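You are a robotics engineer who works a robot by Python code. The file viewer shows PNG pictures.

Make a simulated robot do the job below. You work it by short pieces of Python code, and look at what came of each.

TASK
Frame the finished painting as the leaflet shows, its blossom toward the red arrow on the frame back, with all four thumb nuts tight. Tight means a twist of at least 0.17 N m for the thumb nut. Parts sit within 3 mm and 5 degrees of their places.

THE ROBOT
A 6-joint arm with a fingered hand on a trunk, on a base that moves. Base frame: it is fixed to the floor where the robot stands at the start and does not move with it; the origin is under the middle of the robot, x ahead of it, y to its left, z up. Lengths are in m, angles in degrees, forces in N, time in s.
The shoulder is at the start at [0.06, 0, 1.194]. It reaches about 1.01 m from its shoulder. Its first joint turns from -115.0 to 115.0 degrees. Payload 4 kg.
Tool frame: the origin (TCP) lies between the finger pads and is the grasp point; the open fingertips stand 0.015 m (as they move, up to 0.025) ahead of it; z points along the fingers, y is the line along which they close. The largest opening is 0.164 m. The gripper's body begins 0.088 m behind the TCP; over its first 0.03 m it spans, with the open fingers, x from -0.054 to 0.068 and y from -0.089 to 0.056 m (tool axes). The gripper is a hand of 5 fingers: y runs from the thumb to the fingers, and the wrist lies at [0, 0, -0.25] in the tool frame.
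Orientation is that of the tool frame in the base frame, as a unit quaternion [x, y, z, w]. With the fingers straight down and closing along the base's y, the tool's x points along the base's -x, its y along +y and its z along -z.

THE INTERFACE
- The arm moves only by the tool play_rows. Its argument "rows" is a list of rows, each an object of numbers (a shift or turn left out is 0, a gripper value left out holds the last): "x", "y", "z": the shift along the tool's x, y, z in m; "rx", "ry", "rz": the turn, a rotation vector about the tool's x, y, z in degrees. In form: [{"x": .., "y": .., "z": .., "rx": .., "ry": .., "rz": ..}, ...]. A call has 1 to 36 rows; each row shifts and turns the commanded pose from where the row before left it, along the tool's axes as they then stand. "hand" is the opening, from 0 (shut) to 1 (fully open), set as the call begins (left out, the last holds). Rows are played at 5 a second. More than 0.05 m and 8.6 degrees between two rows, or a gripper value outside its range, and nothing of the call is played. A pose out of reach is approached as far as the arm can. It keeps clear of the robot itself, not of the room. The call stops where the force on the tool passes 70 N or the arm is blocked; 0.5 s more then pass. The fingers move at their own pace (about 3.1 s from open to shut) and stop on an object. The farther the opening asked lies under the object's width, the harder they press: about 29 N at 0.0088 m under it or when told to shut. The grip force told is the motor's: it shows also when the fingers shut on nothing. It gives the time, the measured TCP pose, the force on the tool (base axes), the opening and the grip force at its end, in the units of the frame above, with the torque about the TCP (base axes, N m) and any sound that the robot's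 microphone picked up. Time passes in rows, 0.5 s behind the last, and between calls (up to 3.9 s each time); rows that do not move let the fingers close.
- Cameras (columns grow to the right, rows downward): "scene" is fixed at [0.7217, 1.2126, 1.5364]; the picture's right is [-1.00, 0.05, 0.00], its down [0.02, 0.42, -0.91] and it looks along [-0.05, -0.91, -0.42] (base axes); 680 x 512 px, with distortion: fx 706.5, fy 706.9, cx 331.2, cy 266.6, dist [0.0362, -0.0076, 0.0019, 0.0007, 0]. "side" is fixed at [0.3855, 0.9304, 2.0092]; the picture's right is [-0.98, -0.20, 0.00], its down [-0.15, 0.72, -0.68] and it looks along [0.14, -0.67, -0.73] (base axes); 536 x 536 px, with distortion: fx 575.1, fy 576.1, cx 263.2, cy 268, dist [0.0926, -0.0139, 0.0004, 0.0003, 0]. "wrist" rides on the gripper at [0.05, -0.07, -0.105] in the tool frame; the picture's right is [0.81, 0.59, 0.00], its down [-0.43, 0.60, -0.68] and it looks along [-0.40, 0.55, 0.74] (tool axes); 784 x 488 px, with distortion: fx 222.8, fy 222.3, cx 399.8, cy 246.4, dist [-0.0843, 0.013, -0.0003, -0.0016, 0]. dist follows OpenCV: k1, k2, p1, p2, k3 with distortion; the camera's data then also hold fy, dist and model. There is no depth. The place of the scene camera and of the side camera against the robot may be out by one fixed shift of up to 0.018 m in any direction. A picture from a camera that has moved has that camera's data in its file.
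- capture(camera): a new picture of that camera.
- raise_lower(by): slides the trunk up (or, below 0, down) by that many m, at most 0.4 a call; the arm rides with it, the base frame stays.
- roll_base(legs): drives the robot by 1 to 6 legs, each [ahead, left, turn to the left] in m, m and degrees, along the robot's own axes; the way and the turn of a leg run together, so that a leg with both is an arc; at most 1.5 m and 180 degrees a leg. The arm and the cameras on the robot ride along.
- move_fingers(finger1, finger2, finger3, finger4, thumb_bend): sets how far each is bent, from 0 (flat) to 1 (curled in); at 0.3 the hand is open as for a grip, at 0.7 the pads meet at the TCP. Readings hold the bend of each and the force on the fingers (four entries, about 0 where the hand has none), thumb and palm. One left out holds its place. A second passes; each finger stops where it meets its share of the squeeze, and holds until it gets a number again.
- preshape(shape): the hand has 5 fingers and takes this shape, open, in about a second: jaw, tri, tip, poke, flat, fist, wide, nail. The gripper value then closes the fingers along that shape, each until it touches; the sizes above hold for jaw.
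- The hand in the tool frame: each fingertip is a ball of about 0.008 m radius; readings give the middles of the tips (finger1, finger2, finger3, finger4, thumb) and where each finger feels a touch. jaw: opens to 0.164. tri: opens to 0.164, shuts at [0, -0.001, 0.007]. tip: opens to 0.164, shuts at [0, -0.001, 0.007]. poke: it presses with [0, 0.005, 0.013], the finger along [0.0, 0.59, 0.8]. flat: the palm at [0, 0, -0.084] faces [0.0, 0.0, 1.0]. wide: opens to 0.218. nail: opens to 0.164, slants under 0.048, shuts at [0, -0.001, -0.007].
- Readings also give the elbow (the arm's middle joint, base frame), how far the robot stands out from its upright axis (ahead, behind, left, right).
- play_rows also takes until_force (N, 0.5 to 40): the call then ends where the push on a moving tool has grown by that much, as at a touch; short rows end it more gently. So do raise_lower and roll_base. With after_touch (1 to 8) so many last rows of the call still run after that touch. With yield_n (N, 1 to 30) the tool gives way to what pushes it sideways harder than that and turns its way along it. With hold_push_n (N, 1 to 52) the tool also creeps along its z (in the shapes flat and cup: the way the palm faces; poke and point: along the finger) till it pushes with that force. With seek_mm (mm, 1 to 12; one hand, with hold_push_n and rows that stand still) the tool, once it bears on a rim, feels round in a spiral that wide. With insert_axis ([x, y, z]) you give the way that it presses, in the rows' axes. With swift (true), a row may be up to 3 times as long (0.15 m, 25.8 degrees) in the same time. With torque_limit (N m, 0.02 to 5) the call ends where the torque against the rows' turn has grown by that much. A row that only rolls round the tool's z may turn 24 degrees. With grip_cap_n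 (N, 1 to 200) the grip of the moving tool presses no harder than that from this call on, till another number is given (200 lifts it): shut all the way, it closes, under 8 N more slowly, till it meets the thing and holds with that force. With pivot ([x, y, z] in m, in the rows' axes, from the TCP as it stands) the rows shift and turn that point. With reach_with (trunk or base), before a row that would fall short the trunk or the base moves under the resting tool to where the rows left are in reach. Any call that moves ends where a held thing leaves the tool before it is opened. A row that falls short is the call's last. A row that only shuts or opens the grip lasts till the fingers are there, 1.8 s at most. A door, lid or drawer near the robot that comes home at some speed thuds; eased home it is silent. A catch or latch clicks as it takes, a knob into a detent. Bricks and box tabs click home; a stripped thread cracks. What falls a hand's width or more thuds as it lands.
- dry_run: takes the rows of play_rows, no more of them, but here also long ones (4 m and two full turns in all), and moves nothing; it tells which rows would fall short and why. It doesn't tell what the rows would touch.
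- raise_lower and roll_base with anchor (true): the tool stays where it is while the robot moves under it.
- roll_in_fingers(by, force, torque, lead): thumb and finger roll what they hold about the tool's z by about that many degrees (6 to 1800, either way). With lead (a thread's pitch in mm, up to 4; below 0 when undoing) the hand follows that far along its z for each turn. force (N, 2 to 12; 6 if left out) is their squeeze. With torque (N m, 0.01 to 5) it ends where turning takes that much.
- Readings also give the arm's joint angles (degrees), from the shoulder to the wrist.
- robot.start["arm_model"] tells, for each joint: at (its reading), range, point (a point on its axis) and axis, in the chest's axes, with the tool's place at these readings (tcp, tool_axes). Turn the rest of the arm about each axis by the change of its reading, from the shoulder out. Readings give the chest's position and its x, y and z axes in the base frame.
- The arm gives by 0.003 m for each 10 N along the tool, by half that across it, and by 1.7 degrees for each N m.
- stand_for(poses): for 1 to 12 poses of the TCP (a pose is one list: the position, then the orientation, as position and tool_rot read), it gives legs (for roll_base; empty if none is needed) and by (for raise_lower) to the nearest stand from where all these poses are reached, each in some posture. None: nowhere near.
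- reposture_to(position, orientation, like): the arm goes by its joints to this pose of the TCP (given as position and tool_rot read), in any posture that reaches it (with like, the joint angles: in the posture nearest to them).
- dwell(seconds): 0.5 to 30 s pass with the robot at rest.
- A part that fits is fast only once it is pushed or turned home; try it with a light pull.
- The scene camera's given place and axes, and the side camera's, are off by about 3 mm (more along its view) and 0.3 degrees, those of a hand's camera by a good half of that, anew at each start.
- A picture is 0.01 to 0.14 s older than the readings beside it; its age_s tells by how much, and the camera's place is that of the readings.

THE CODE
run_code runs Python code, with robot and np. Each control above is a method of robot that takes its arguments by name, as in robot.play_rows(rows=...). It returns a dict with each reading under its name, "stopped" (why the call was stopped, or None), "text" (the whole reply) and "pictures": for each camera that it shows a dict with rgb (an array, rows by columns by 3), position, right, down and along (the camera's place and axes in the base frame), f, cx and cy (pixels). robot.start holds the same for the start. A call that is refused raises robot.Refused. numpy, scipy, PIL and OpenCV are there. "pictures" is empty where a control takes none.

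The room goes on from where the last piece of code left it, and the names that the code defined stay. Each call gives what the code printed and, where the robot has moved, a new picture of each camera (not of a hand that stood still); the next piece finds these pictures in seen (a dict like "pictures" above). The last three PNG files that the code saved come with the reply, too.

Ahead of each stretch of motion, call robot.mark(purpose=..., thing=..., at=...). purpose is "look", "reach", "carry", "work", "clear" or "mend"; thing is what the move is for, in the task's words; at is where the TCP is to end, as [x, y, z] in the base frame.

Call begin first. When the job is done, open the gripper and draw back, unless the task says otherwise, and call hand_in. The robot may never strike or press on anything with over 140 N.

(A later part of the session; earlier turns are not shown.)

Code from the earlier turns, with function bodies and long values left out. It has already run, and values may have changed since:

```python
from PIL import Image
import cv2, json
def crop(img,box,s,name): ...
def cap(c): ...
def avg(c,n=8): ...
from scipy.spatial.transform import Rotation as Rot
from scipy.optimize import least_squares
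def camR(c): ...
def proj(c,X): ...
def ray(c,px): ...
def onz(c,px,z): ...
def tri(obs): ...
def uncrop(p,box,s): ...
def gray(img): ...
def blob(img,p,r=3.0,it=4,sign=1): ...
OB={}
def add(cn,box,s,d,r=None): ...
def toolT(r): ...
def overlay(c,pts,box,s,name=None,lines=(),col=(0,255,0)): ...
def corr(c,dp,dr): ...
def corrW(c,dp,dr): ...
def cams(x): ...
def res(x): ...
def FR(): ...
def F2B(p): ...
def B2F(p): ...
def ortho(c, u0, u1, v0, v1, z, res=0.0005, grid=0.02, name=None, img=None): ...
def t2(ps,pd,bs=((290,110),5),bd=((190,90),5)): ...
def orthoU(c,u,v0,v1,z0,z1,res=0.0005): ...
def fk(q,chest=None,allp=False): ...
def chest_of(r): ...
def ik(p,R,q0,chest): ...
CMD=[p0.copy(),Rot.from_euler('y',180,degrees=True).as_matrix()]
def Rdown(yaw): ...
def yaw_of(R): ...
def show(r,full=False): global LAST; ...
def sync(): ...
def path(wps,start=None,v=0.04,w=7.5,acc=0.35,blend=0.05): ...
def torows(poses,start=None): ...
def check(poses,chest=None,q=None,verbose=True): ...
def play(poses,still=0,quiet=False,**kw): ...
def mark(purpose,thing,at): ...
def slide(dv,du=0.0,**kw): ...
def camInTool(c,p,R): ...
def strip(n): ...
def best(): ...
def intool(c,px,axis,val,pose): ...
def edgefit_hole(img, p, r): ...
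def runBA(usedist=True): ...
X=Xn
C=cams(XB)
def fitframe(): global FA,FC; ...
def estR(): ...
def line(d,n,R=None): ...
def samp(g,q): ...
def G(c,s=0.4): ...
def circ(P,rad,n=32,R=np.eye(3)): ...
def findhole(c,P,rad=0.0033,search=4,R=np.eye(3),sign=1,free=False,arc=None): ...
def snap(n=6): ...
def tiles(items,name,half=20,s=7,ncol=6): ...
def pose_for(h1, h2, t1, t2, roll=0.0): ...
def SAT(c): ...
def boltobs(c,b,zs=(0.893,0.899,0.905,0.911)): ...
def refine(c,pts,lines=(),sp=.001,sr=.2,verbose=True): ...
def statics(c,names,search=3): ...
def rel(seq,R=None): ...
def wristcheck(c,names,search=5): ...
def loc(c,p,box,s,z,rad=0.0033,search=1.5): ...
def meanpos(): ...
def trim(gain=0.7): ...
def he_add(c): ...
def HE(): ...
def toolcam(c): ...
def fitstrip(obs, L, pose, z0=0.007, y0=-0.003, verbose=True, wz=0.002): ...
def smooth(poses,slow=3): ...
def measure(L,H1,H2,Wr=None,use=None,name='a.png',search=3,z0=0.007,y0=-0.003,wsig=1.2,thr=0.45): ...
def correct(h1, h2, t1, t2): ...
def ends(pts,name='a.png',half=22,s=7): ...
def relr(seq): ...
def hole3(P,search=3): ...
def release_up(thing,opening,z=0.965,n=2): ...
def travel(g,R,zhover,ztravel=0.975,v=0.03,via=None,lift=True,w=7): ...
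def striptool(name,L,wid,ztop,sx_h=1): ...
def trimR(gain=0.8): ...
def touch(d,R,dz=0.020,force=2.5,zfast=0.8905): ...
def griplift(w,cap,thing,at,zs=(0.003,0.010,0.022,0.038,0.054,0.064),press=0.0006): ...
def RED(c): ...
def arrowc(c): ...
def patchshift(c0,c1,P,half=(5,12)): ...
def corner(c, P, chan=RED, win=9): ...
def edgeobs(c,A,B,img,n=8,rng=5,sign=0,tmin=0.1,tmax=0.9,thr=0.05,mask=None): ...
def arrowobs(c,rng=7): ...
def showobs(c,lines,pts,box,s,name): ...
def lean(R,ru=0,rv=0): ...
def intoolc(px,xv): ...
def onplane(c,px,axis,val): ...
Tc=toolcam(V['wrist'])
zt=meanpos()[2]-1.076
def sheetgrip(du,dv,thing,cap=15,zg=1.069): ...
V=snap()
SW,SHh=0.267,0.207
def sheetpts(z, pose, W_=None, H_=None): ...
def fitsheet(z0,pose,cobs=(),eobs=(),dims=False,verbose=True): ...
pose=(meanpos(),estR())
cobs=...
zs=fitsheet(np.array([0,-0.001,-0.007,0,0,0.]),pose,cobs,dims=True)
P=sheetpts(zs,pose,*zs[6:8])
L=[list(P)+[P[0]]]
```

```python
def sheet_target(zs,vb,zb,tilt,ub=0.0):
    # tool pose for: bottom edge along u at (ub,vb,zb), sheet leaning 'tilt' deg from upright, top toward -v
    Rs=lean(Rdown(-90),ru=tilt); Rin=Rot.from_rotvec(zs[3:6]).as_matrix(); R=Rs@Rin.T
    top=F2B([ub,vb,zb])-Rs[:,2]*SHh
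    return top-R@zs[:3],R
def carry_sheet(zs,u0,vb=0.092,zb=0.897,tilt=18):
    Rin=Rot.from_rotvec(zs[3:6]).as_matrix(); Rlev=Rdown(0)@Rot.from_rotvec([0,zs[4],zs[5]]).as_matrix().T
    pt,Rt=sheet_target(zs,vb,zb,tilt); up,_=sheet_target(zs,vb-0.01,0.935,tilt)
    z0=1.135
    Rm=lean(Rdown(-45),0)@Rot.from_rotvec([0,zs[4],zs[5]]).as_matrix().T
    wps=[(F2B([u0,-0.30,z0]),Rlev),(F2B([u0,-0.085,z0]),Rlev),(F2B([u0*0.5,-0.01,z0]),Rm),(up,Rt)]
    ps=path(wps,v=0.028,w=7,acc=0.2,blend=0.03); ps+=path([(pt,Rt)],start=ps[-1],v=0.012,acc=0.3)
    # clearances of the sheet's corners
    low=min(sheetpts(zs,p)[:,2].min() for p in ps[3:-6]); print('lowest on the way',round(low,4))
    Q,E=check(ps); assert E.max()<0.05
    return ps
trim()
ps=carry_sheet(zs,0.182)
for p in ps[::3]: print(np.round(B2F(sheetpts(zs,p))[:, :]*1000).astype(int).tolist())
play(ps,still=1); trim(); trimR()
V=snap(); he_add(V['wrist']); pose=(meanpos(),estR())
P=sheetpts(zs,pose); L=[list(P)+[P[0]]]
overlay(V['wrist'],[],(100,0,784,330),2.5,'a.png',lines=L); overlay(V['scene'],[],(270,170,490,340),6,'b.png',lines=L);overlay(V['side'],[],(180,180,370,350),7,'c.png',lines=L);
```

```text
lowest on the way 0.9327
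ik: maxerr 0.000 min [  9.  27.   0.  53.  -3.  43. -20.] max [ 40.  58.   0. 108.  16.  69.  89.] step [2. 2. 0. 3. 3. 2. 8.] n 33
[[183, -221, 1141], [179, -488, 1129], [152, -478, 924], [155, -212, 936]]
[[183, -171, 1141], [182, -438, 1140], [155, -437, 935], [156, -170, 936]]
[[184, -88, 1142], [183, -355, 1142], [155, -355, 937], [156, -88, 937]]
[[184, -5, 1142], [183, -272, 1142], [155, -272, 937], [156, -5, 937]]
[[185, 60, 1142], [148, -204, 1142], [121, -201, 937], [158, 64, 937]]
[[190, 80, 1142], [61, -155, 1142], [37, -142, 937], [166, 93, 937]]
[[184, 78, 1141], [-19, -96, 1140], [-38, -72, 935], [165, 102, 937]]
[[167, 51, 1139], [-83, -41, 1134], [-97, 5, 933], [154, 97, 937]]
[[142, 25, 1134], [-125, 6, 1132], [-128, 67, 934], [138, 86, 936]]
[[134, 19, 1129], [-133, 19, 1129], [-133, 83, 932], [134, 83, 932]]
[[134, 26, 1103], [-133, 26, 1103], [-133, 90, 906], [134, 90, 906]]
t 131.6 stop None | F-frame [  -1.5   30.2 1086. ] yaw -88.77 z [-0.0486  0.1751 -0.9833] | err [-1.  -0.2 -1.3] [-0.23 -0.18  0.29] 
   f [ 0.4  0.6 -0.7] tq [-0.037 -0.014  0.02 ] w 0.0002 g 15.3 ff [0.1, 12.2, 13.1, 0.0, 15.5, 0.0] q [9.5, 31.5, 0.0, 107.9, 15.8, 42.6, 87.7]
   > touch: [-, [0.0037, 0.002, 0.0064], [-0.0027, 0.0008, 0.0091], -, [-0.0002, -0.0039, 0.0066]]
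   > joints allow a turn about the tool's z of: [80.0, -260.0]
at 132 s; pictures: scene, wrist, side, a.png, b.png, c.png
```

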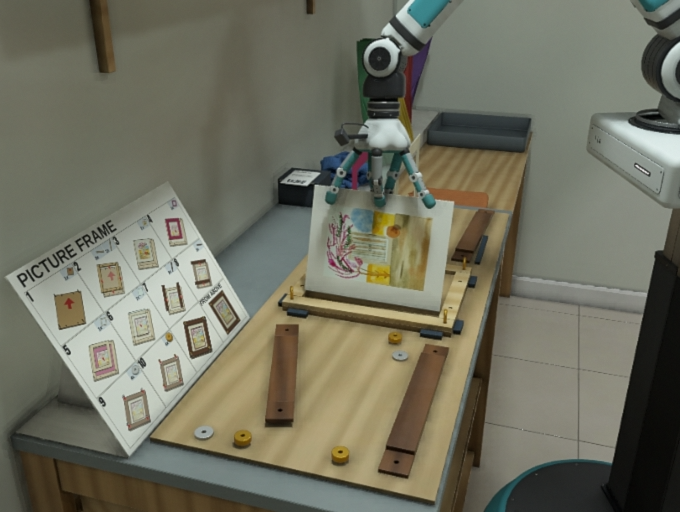

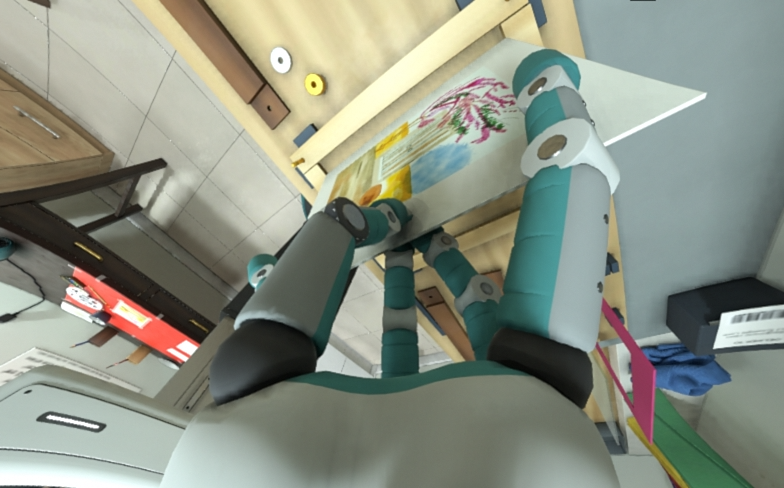

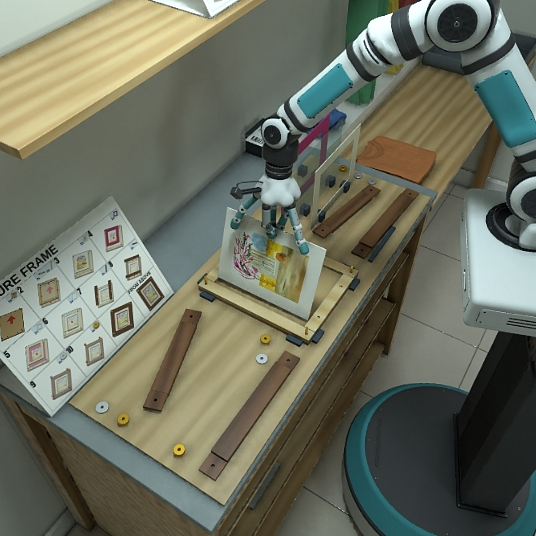

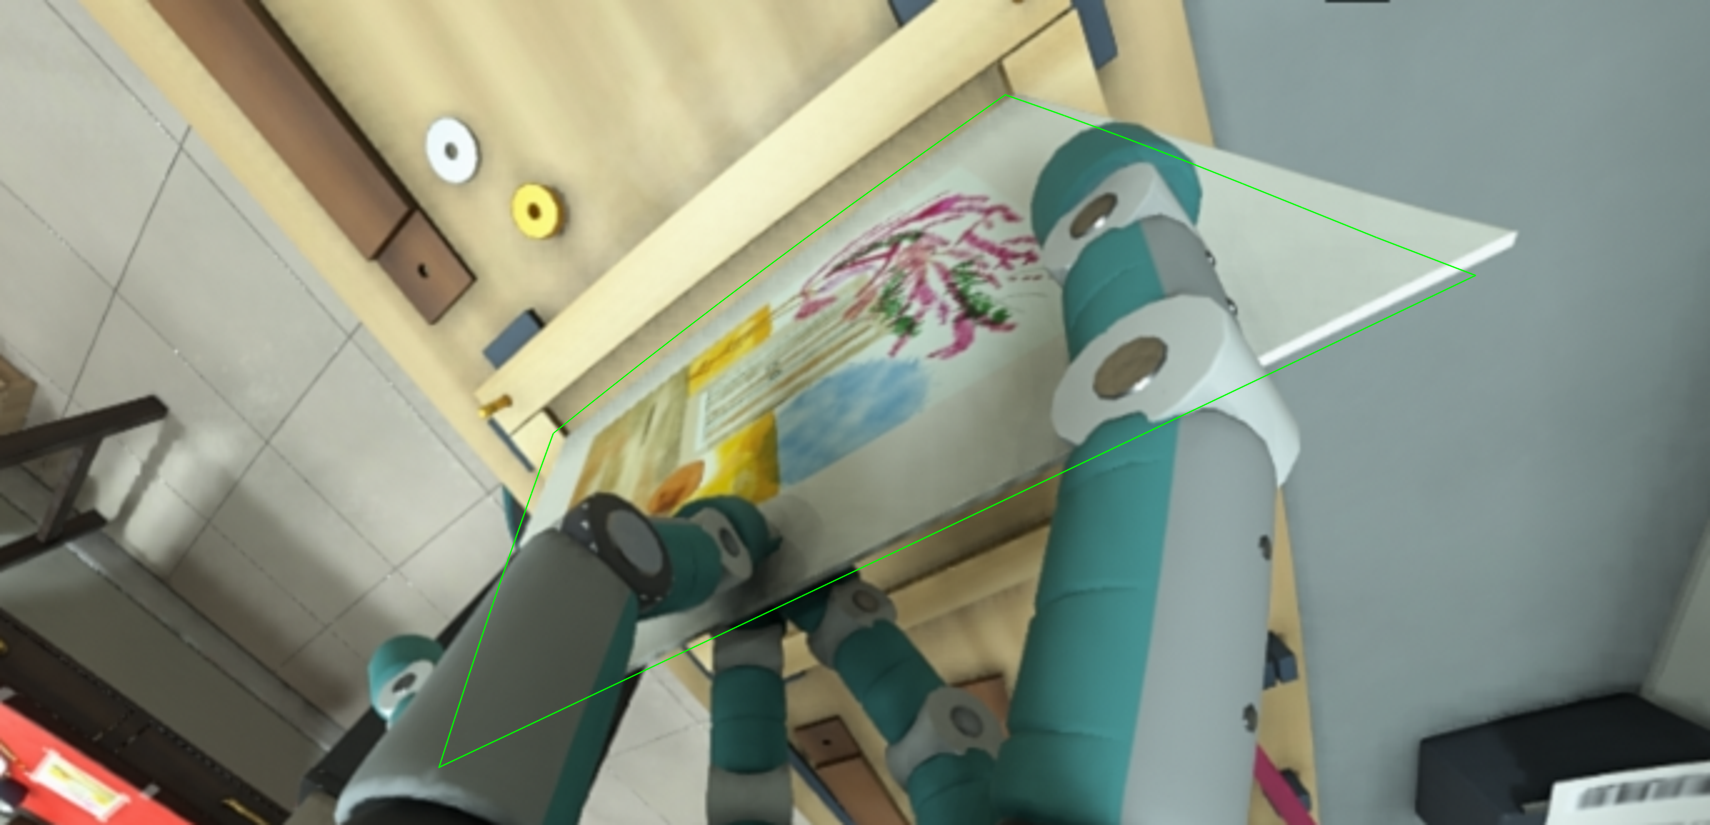

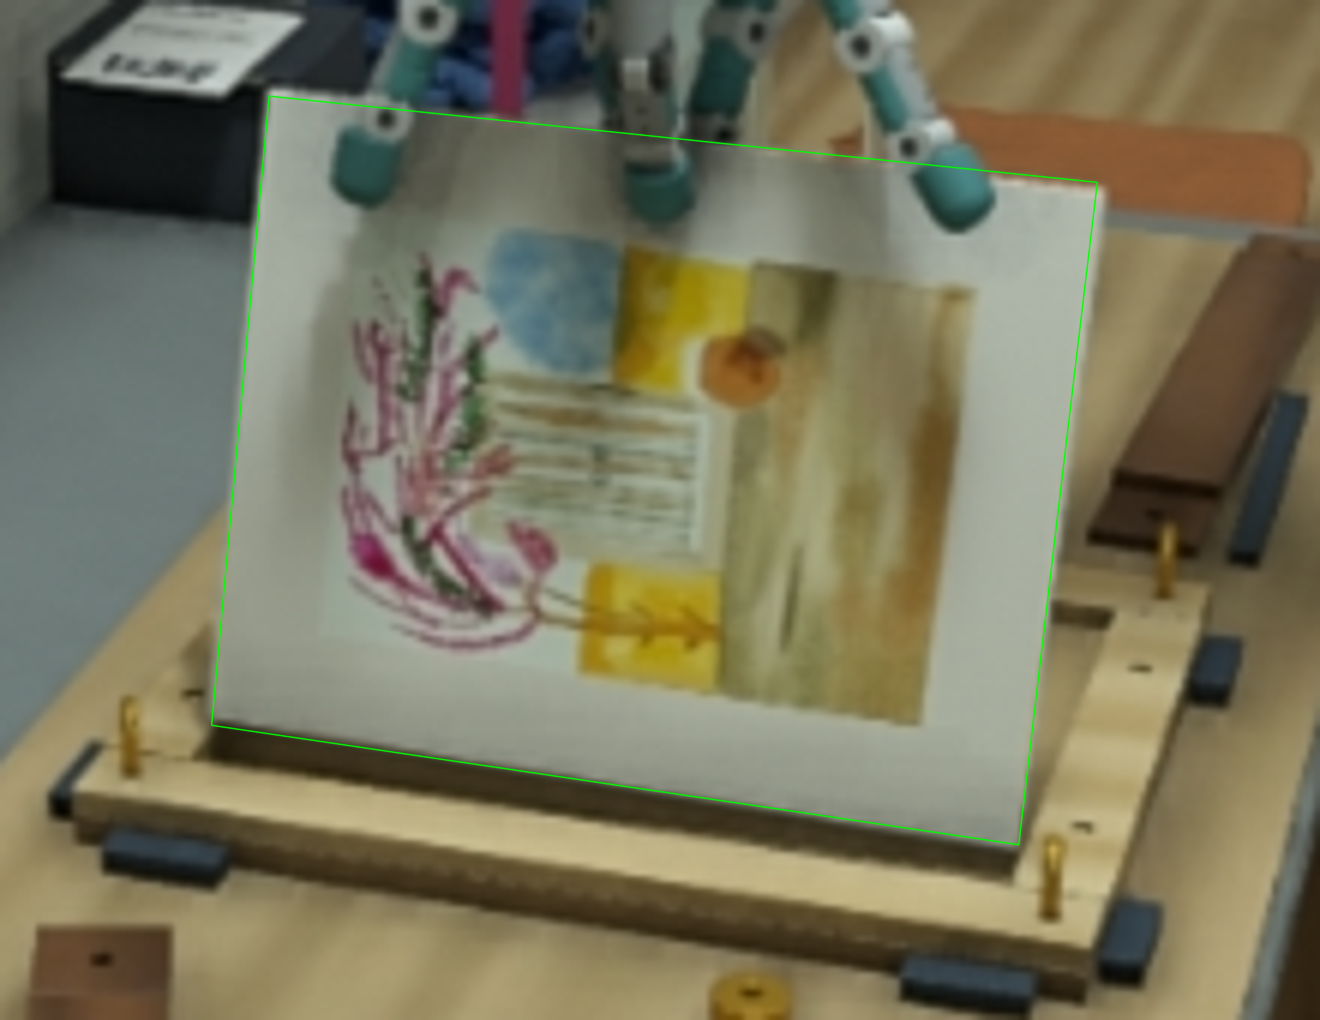

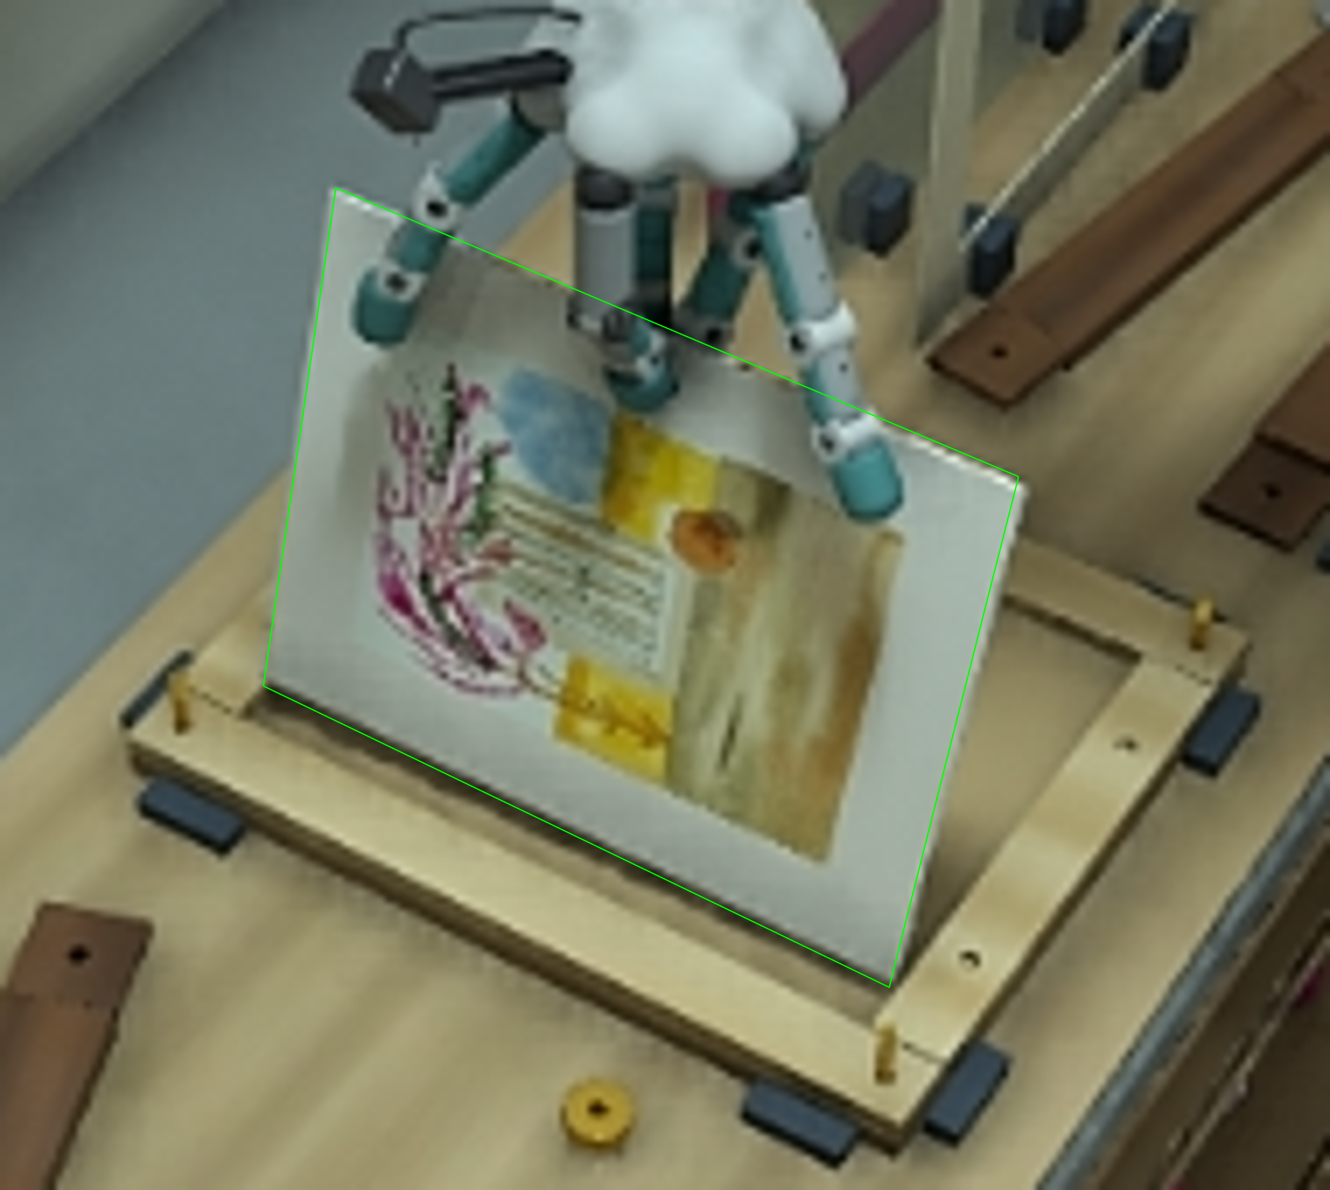

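```python
def sheet_edges(zs,pose,cams_,dims=False,rngs=(4,2,1.5),thr=4,skip=None,W_=None,H_=None):
    z=np.concatenate([zs[:6],[SW,SHh]])
    for rng in rngs:
        P=sheetpts(z,pose,*z[6:8]); eobs=[]
        for cn,c,sg in cams_:
            img=np.ascontiguousarray(c['rgb'].astype(np.float32))
            for i in range(4):
                for t in np.linspace(0.04,0.96,24):
                    if i==0 and 0.08<t<0.92 and cn!='wrist' and (abs(t-.5)<0.12 or abs(abs(t-.5)-0.33)<0.08): continue
                    if skip and skip(cn,i,t): continue
                    o=edgeobs(c,P[i],P[(i+1)%4],img,n=1,rng=rng*(3 if cn=='wrist' else 1),tmin=t,tmax=t,thr=thr)
                    if o: eobs.append((c,i,t,o[0][1],o[0][2],sg))
        zz=fitsheet(z,pose,(),eobs,dims=dims,verbose=rng==rngs[-1]); z[:len(zz)]=zz
    return z,eobs
def showsheet(z,pose,eobs,c,box,s,name):
    P=sheetpts(z,pose,*z[6:8]); im=overlay(c,[],box,s,lines=[list(P)+[P[0]]]+[[F2B([u,v,0.8875]) for u,v in [(-.135,-.105),(-.135,.105),(.135,.105),(.135,-.105),(-.135,-.105)]]])
    for e in eobs:
        if e[0] is c: q=(e[3]-np.array(box[:2])+.5)*s-.5; cv2.circle(im,(int(round(q[0])),int(round(q[1]))),2,(255,0,0),-1)
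    Image.fromarray(im).save(name)
z2,eobs=sheet_edges(zs,pose,[('scene',V['scene'],.25),('side',V['side'],.25)],dims=True)
showsheet(z2,pose,eobs,V['scene'],(270,170,490,340),6,'a.png'); showsheet(z2,pose,eobs,V['side'],(180,180,370,350),7,'b.png')
Wc=V['wrist']; pts,it=statics(Wc,['N3','W2'],4); Wr=refine(Wc,pts,boltobs(Wc,'d',(0.893,0.9,0.906,0.911)))
showsheet(z2,pose,eobs,Wr,(270,0,600,220),5,'c.png')
```

```text
sheet in tool [-2.1 -1.1 -7.7] [ 5.48  4.08 -0.33] [0.2689 0.2087] rms 0.75
[[ 130.9   32.2 1097.6]
 [-137.8   26.9 1090.9]
 [-133.9   83.5  890. ]
 [ 134.9   88.8  896.8]]
cam corr [-0.24 -0.08  0.14] [-0.02  0.06  0.05] res [-0.2 -0.   0.1 -0.  -0.1  0.   0.  -0.1]
at 132 s; pictures: a.png, b.png, c.png
```

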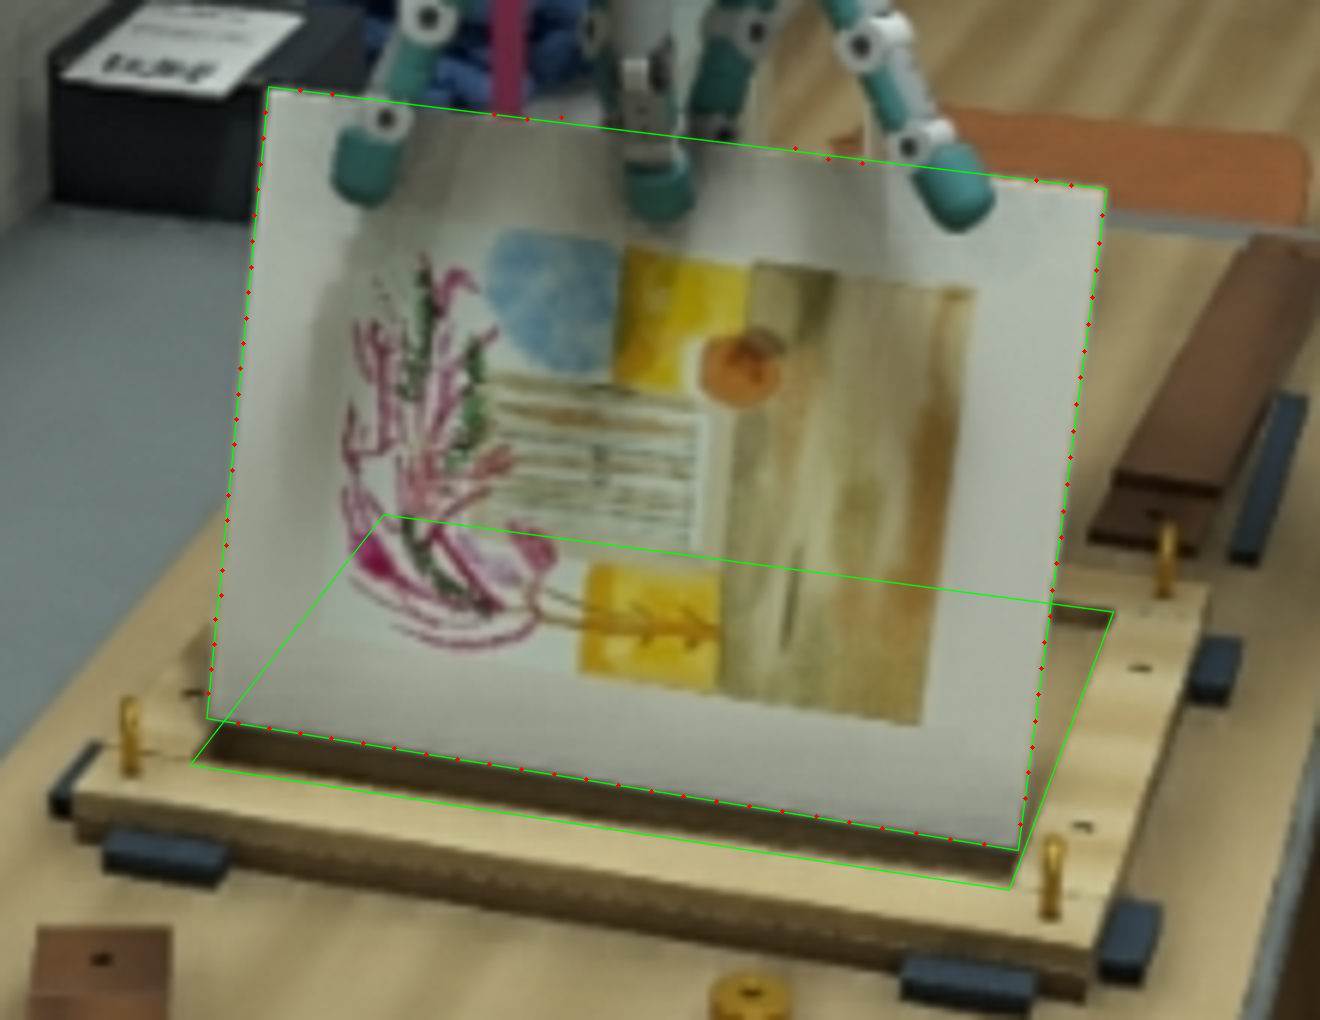

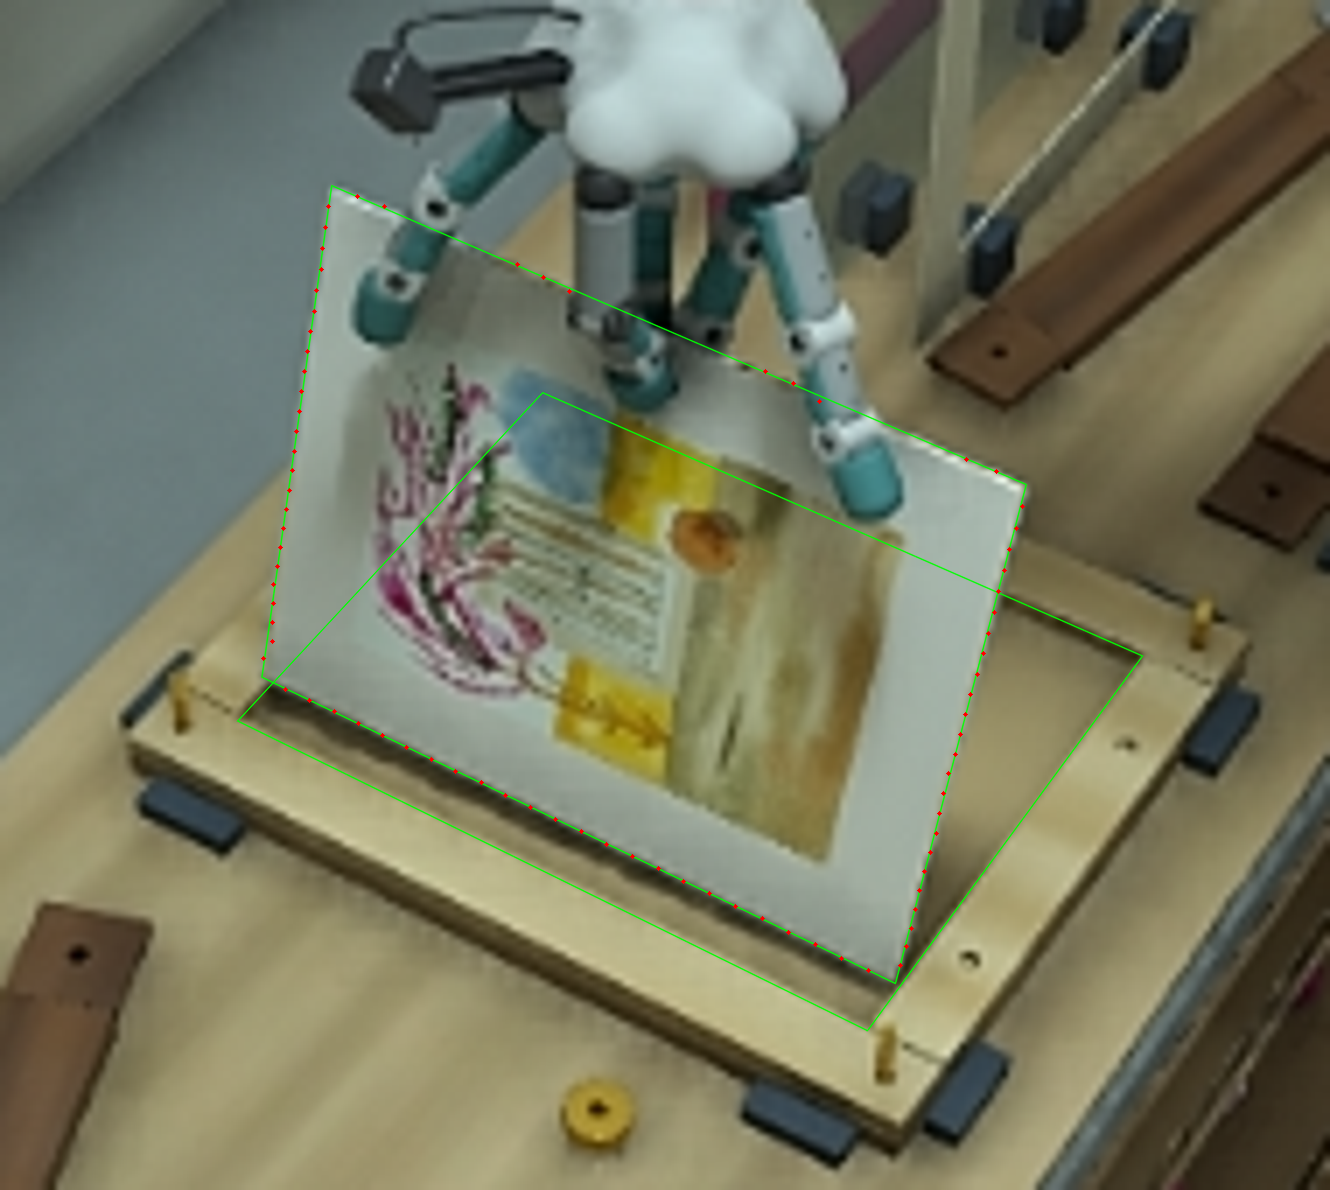

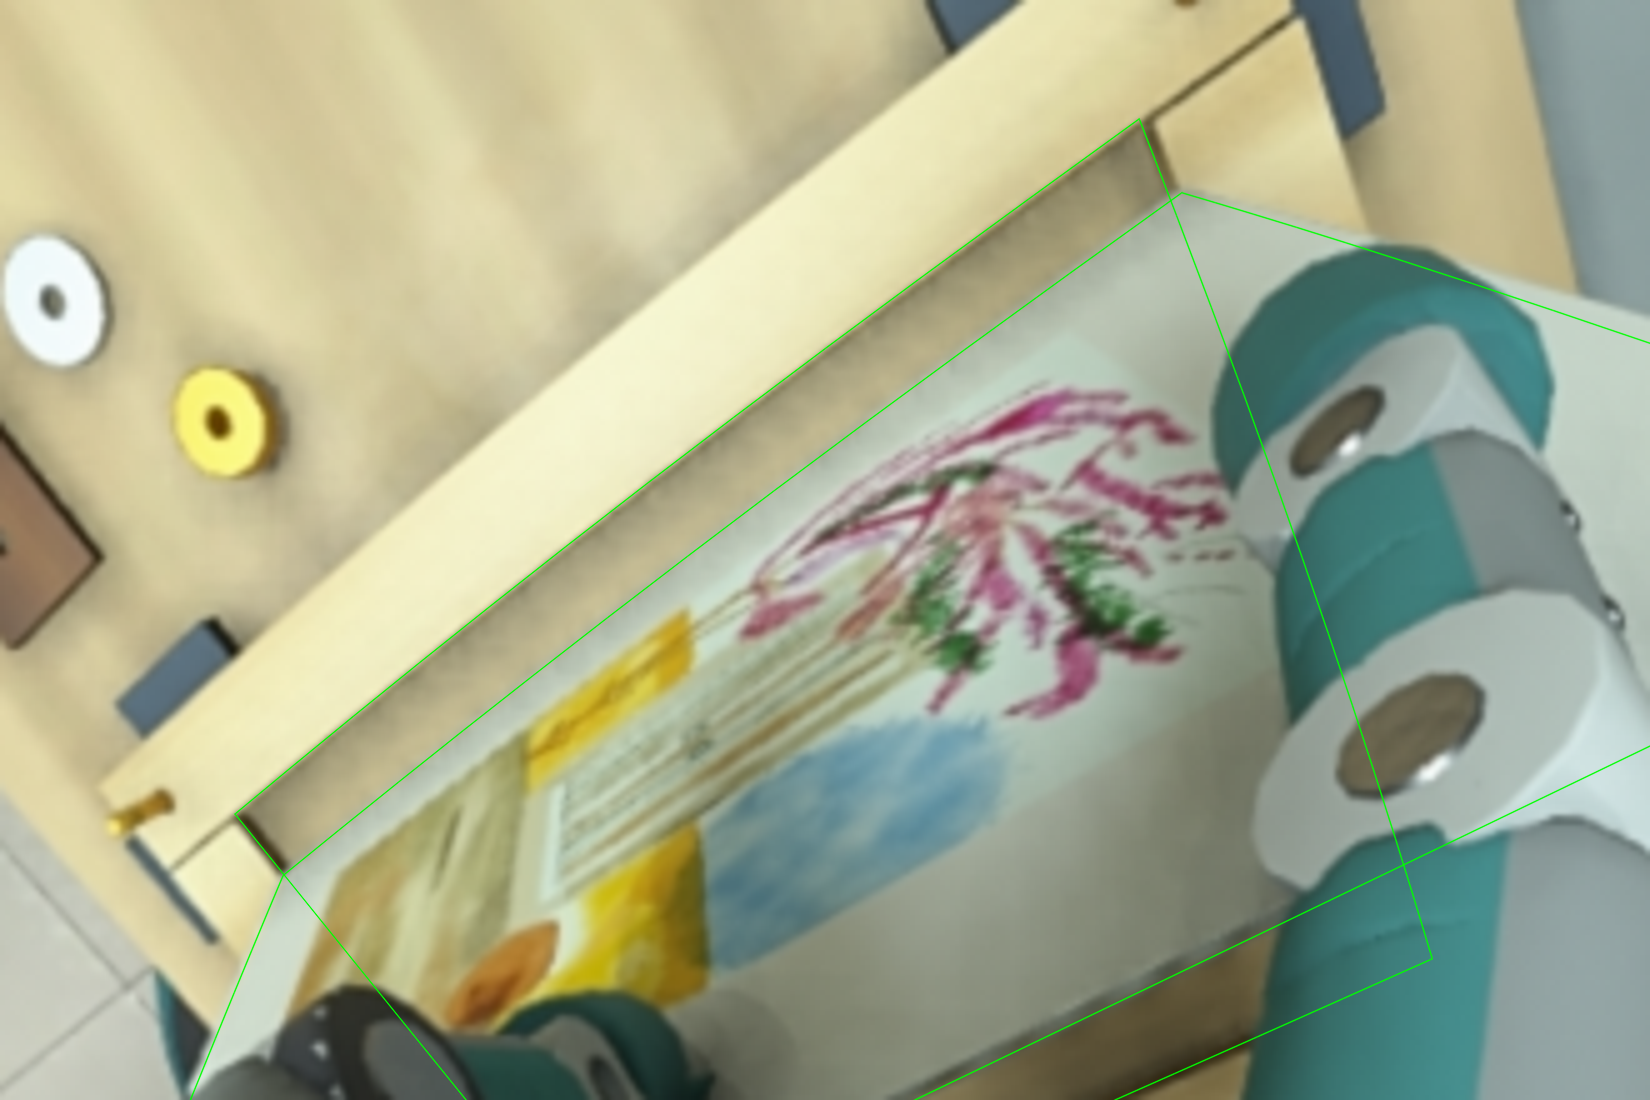

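```python
SW,SHh=0.2687,0.2085
def sheet_move(z,pose,vb,zb,tilt,ub):
    p,R=sheet_target(z,vb,zb,tilt,ub)     # where the measured pose should go
    dR=R@pose[1].T
    return CMD[0]+(p-pose[0]),dR@CMD[1]
p,R=sheet_move(z2,pose,0.094,0.8905,17,0.0004)
play(path([(p,R)],v=0.004,w=0.8,acc=0.6),still=1)
V=snap(); he_add(V['wrist']); pose=(meanpos(),estR())
z2,eobs=sheet_edges(z2,pose,[('scene',V['scene'],.25),('side',V['side'],.25)])
```

```text
t 132.7 stop None | F-frame [   1.3   34.1 1082.9] yaw -90.02 z [-0.068   0.2016 -0.9771] | err [-0.9  0.4  0.7] [ 0.11 -0.23  0.14] 
   f [ 0.8 -0.7 -1. ] tq [-0.049 -0.04  -0.02 ] w 0.0002 g 14.7 ff [0.0, 12.4, 13.2, 0.0, 15.4, 0.1] q [10.0, 32.9, 0.0, 106.4, 17.8, 43.8, 87.0]
   > touch: [-, [0.0043, 0.0018, 0.0058], [-0.0029, 0.0006, 0.009], -, [0.0009, -0.0028, 0.0077]]
   > joints allow a turn about the tool's z of: [80.0, -260.0]
sheet in tool [-2.  -1.4 -7. ] [ 5.    4.14 -0.31] [] rms 0.77
[[ 134.5   33.4 1090.9]
 [-134.2   33.3 1089.8]
 [-133.4   93.2  890. ]
 [ 135.3   93.3  891.2]]
at 133 s; pictures: scene, wrist, side
```

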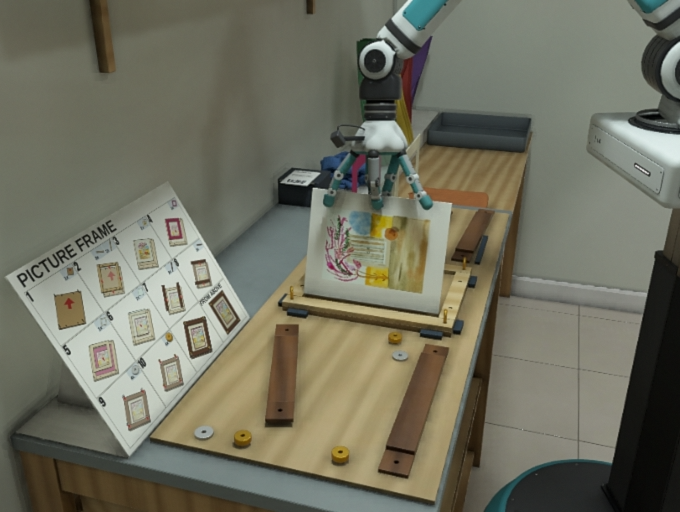

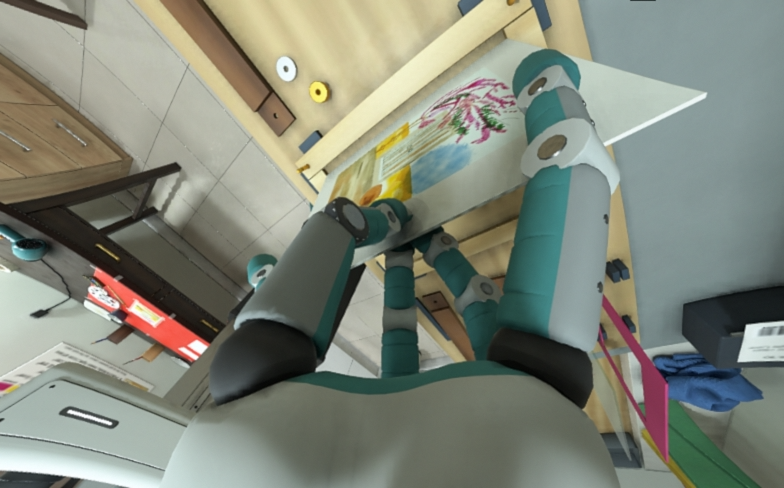

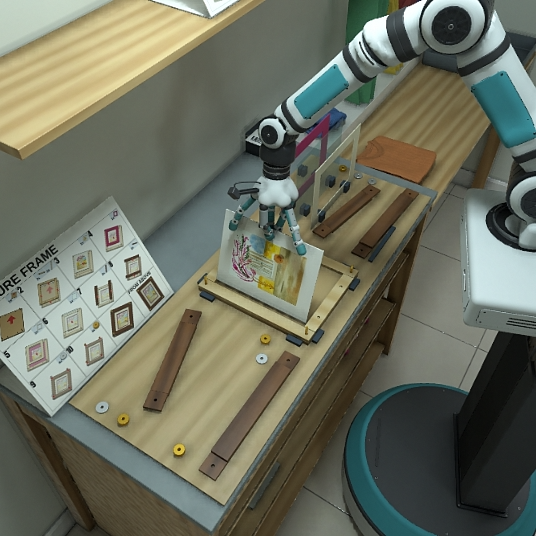

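```python
play(rel([(-0.5,1,-1),(-0.5,3,-3.5),(-0.5,6,-6),(-0.5,9,-7.5),(-0.5,11.5,-8.5)]),until_force=3)
V=snap(); he_add(V['wrist']); pose=(meanpos(),estR())
z2,eobs=sheet_edges(z2,pose,[('scene',V['scene'],.25),('side',V['side'],.25)],skip=lambda cn,i,t:i==2 or (i==1 and t>.9) or (i==3 and t<.1))
showsheet(z2,pose,eobs,V['scene'],(270,170,490,340),6,'a.png'); crop(V['wrist']['rgb'],(270,0,600,220),5,'b.png')
```

```text
t 134.2 stop None | F-frame [   2.3   46.2 1074. ] yaw -90.02 z [-0.068   0.2016 -0.9771] | err [0.5 1.  0.3] [ 0.11 -0.23  0.14] 
   f [-0.5  0.7 -0.1] tq [ 0.035 -0.008  0.02 ] w 0.0002 g 15.0 ff [0.0, 13.0, 17.5, 0.1, 18.1, 0.0] q [8.7, 34.1, 0.0, 105.9, 18.2, 42.8, 87.8]
   > touch: [-, [0.0046, 0.0005, 0.0065], [-0.0034, 0.0001, 0.0077], -, [0.0006, -0.0041, 0.0072]]
   > joints allow a turn about the tool's z of: [80.0, -260.0]
sheet in tool [-2.2 -2.5 -7. ] [2.28 3.93 0.37] [] rms 0.92
[[ 134.8   45.4 1081.8]
 [-133.8   47.6 1082.1]
 [-133.6   97.9  879.7]
 [ 135.1   95.6  879.4]]
at 134 s; pictures: scene, wrist, side, a.png, b.png
```

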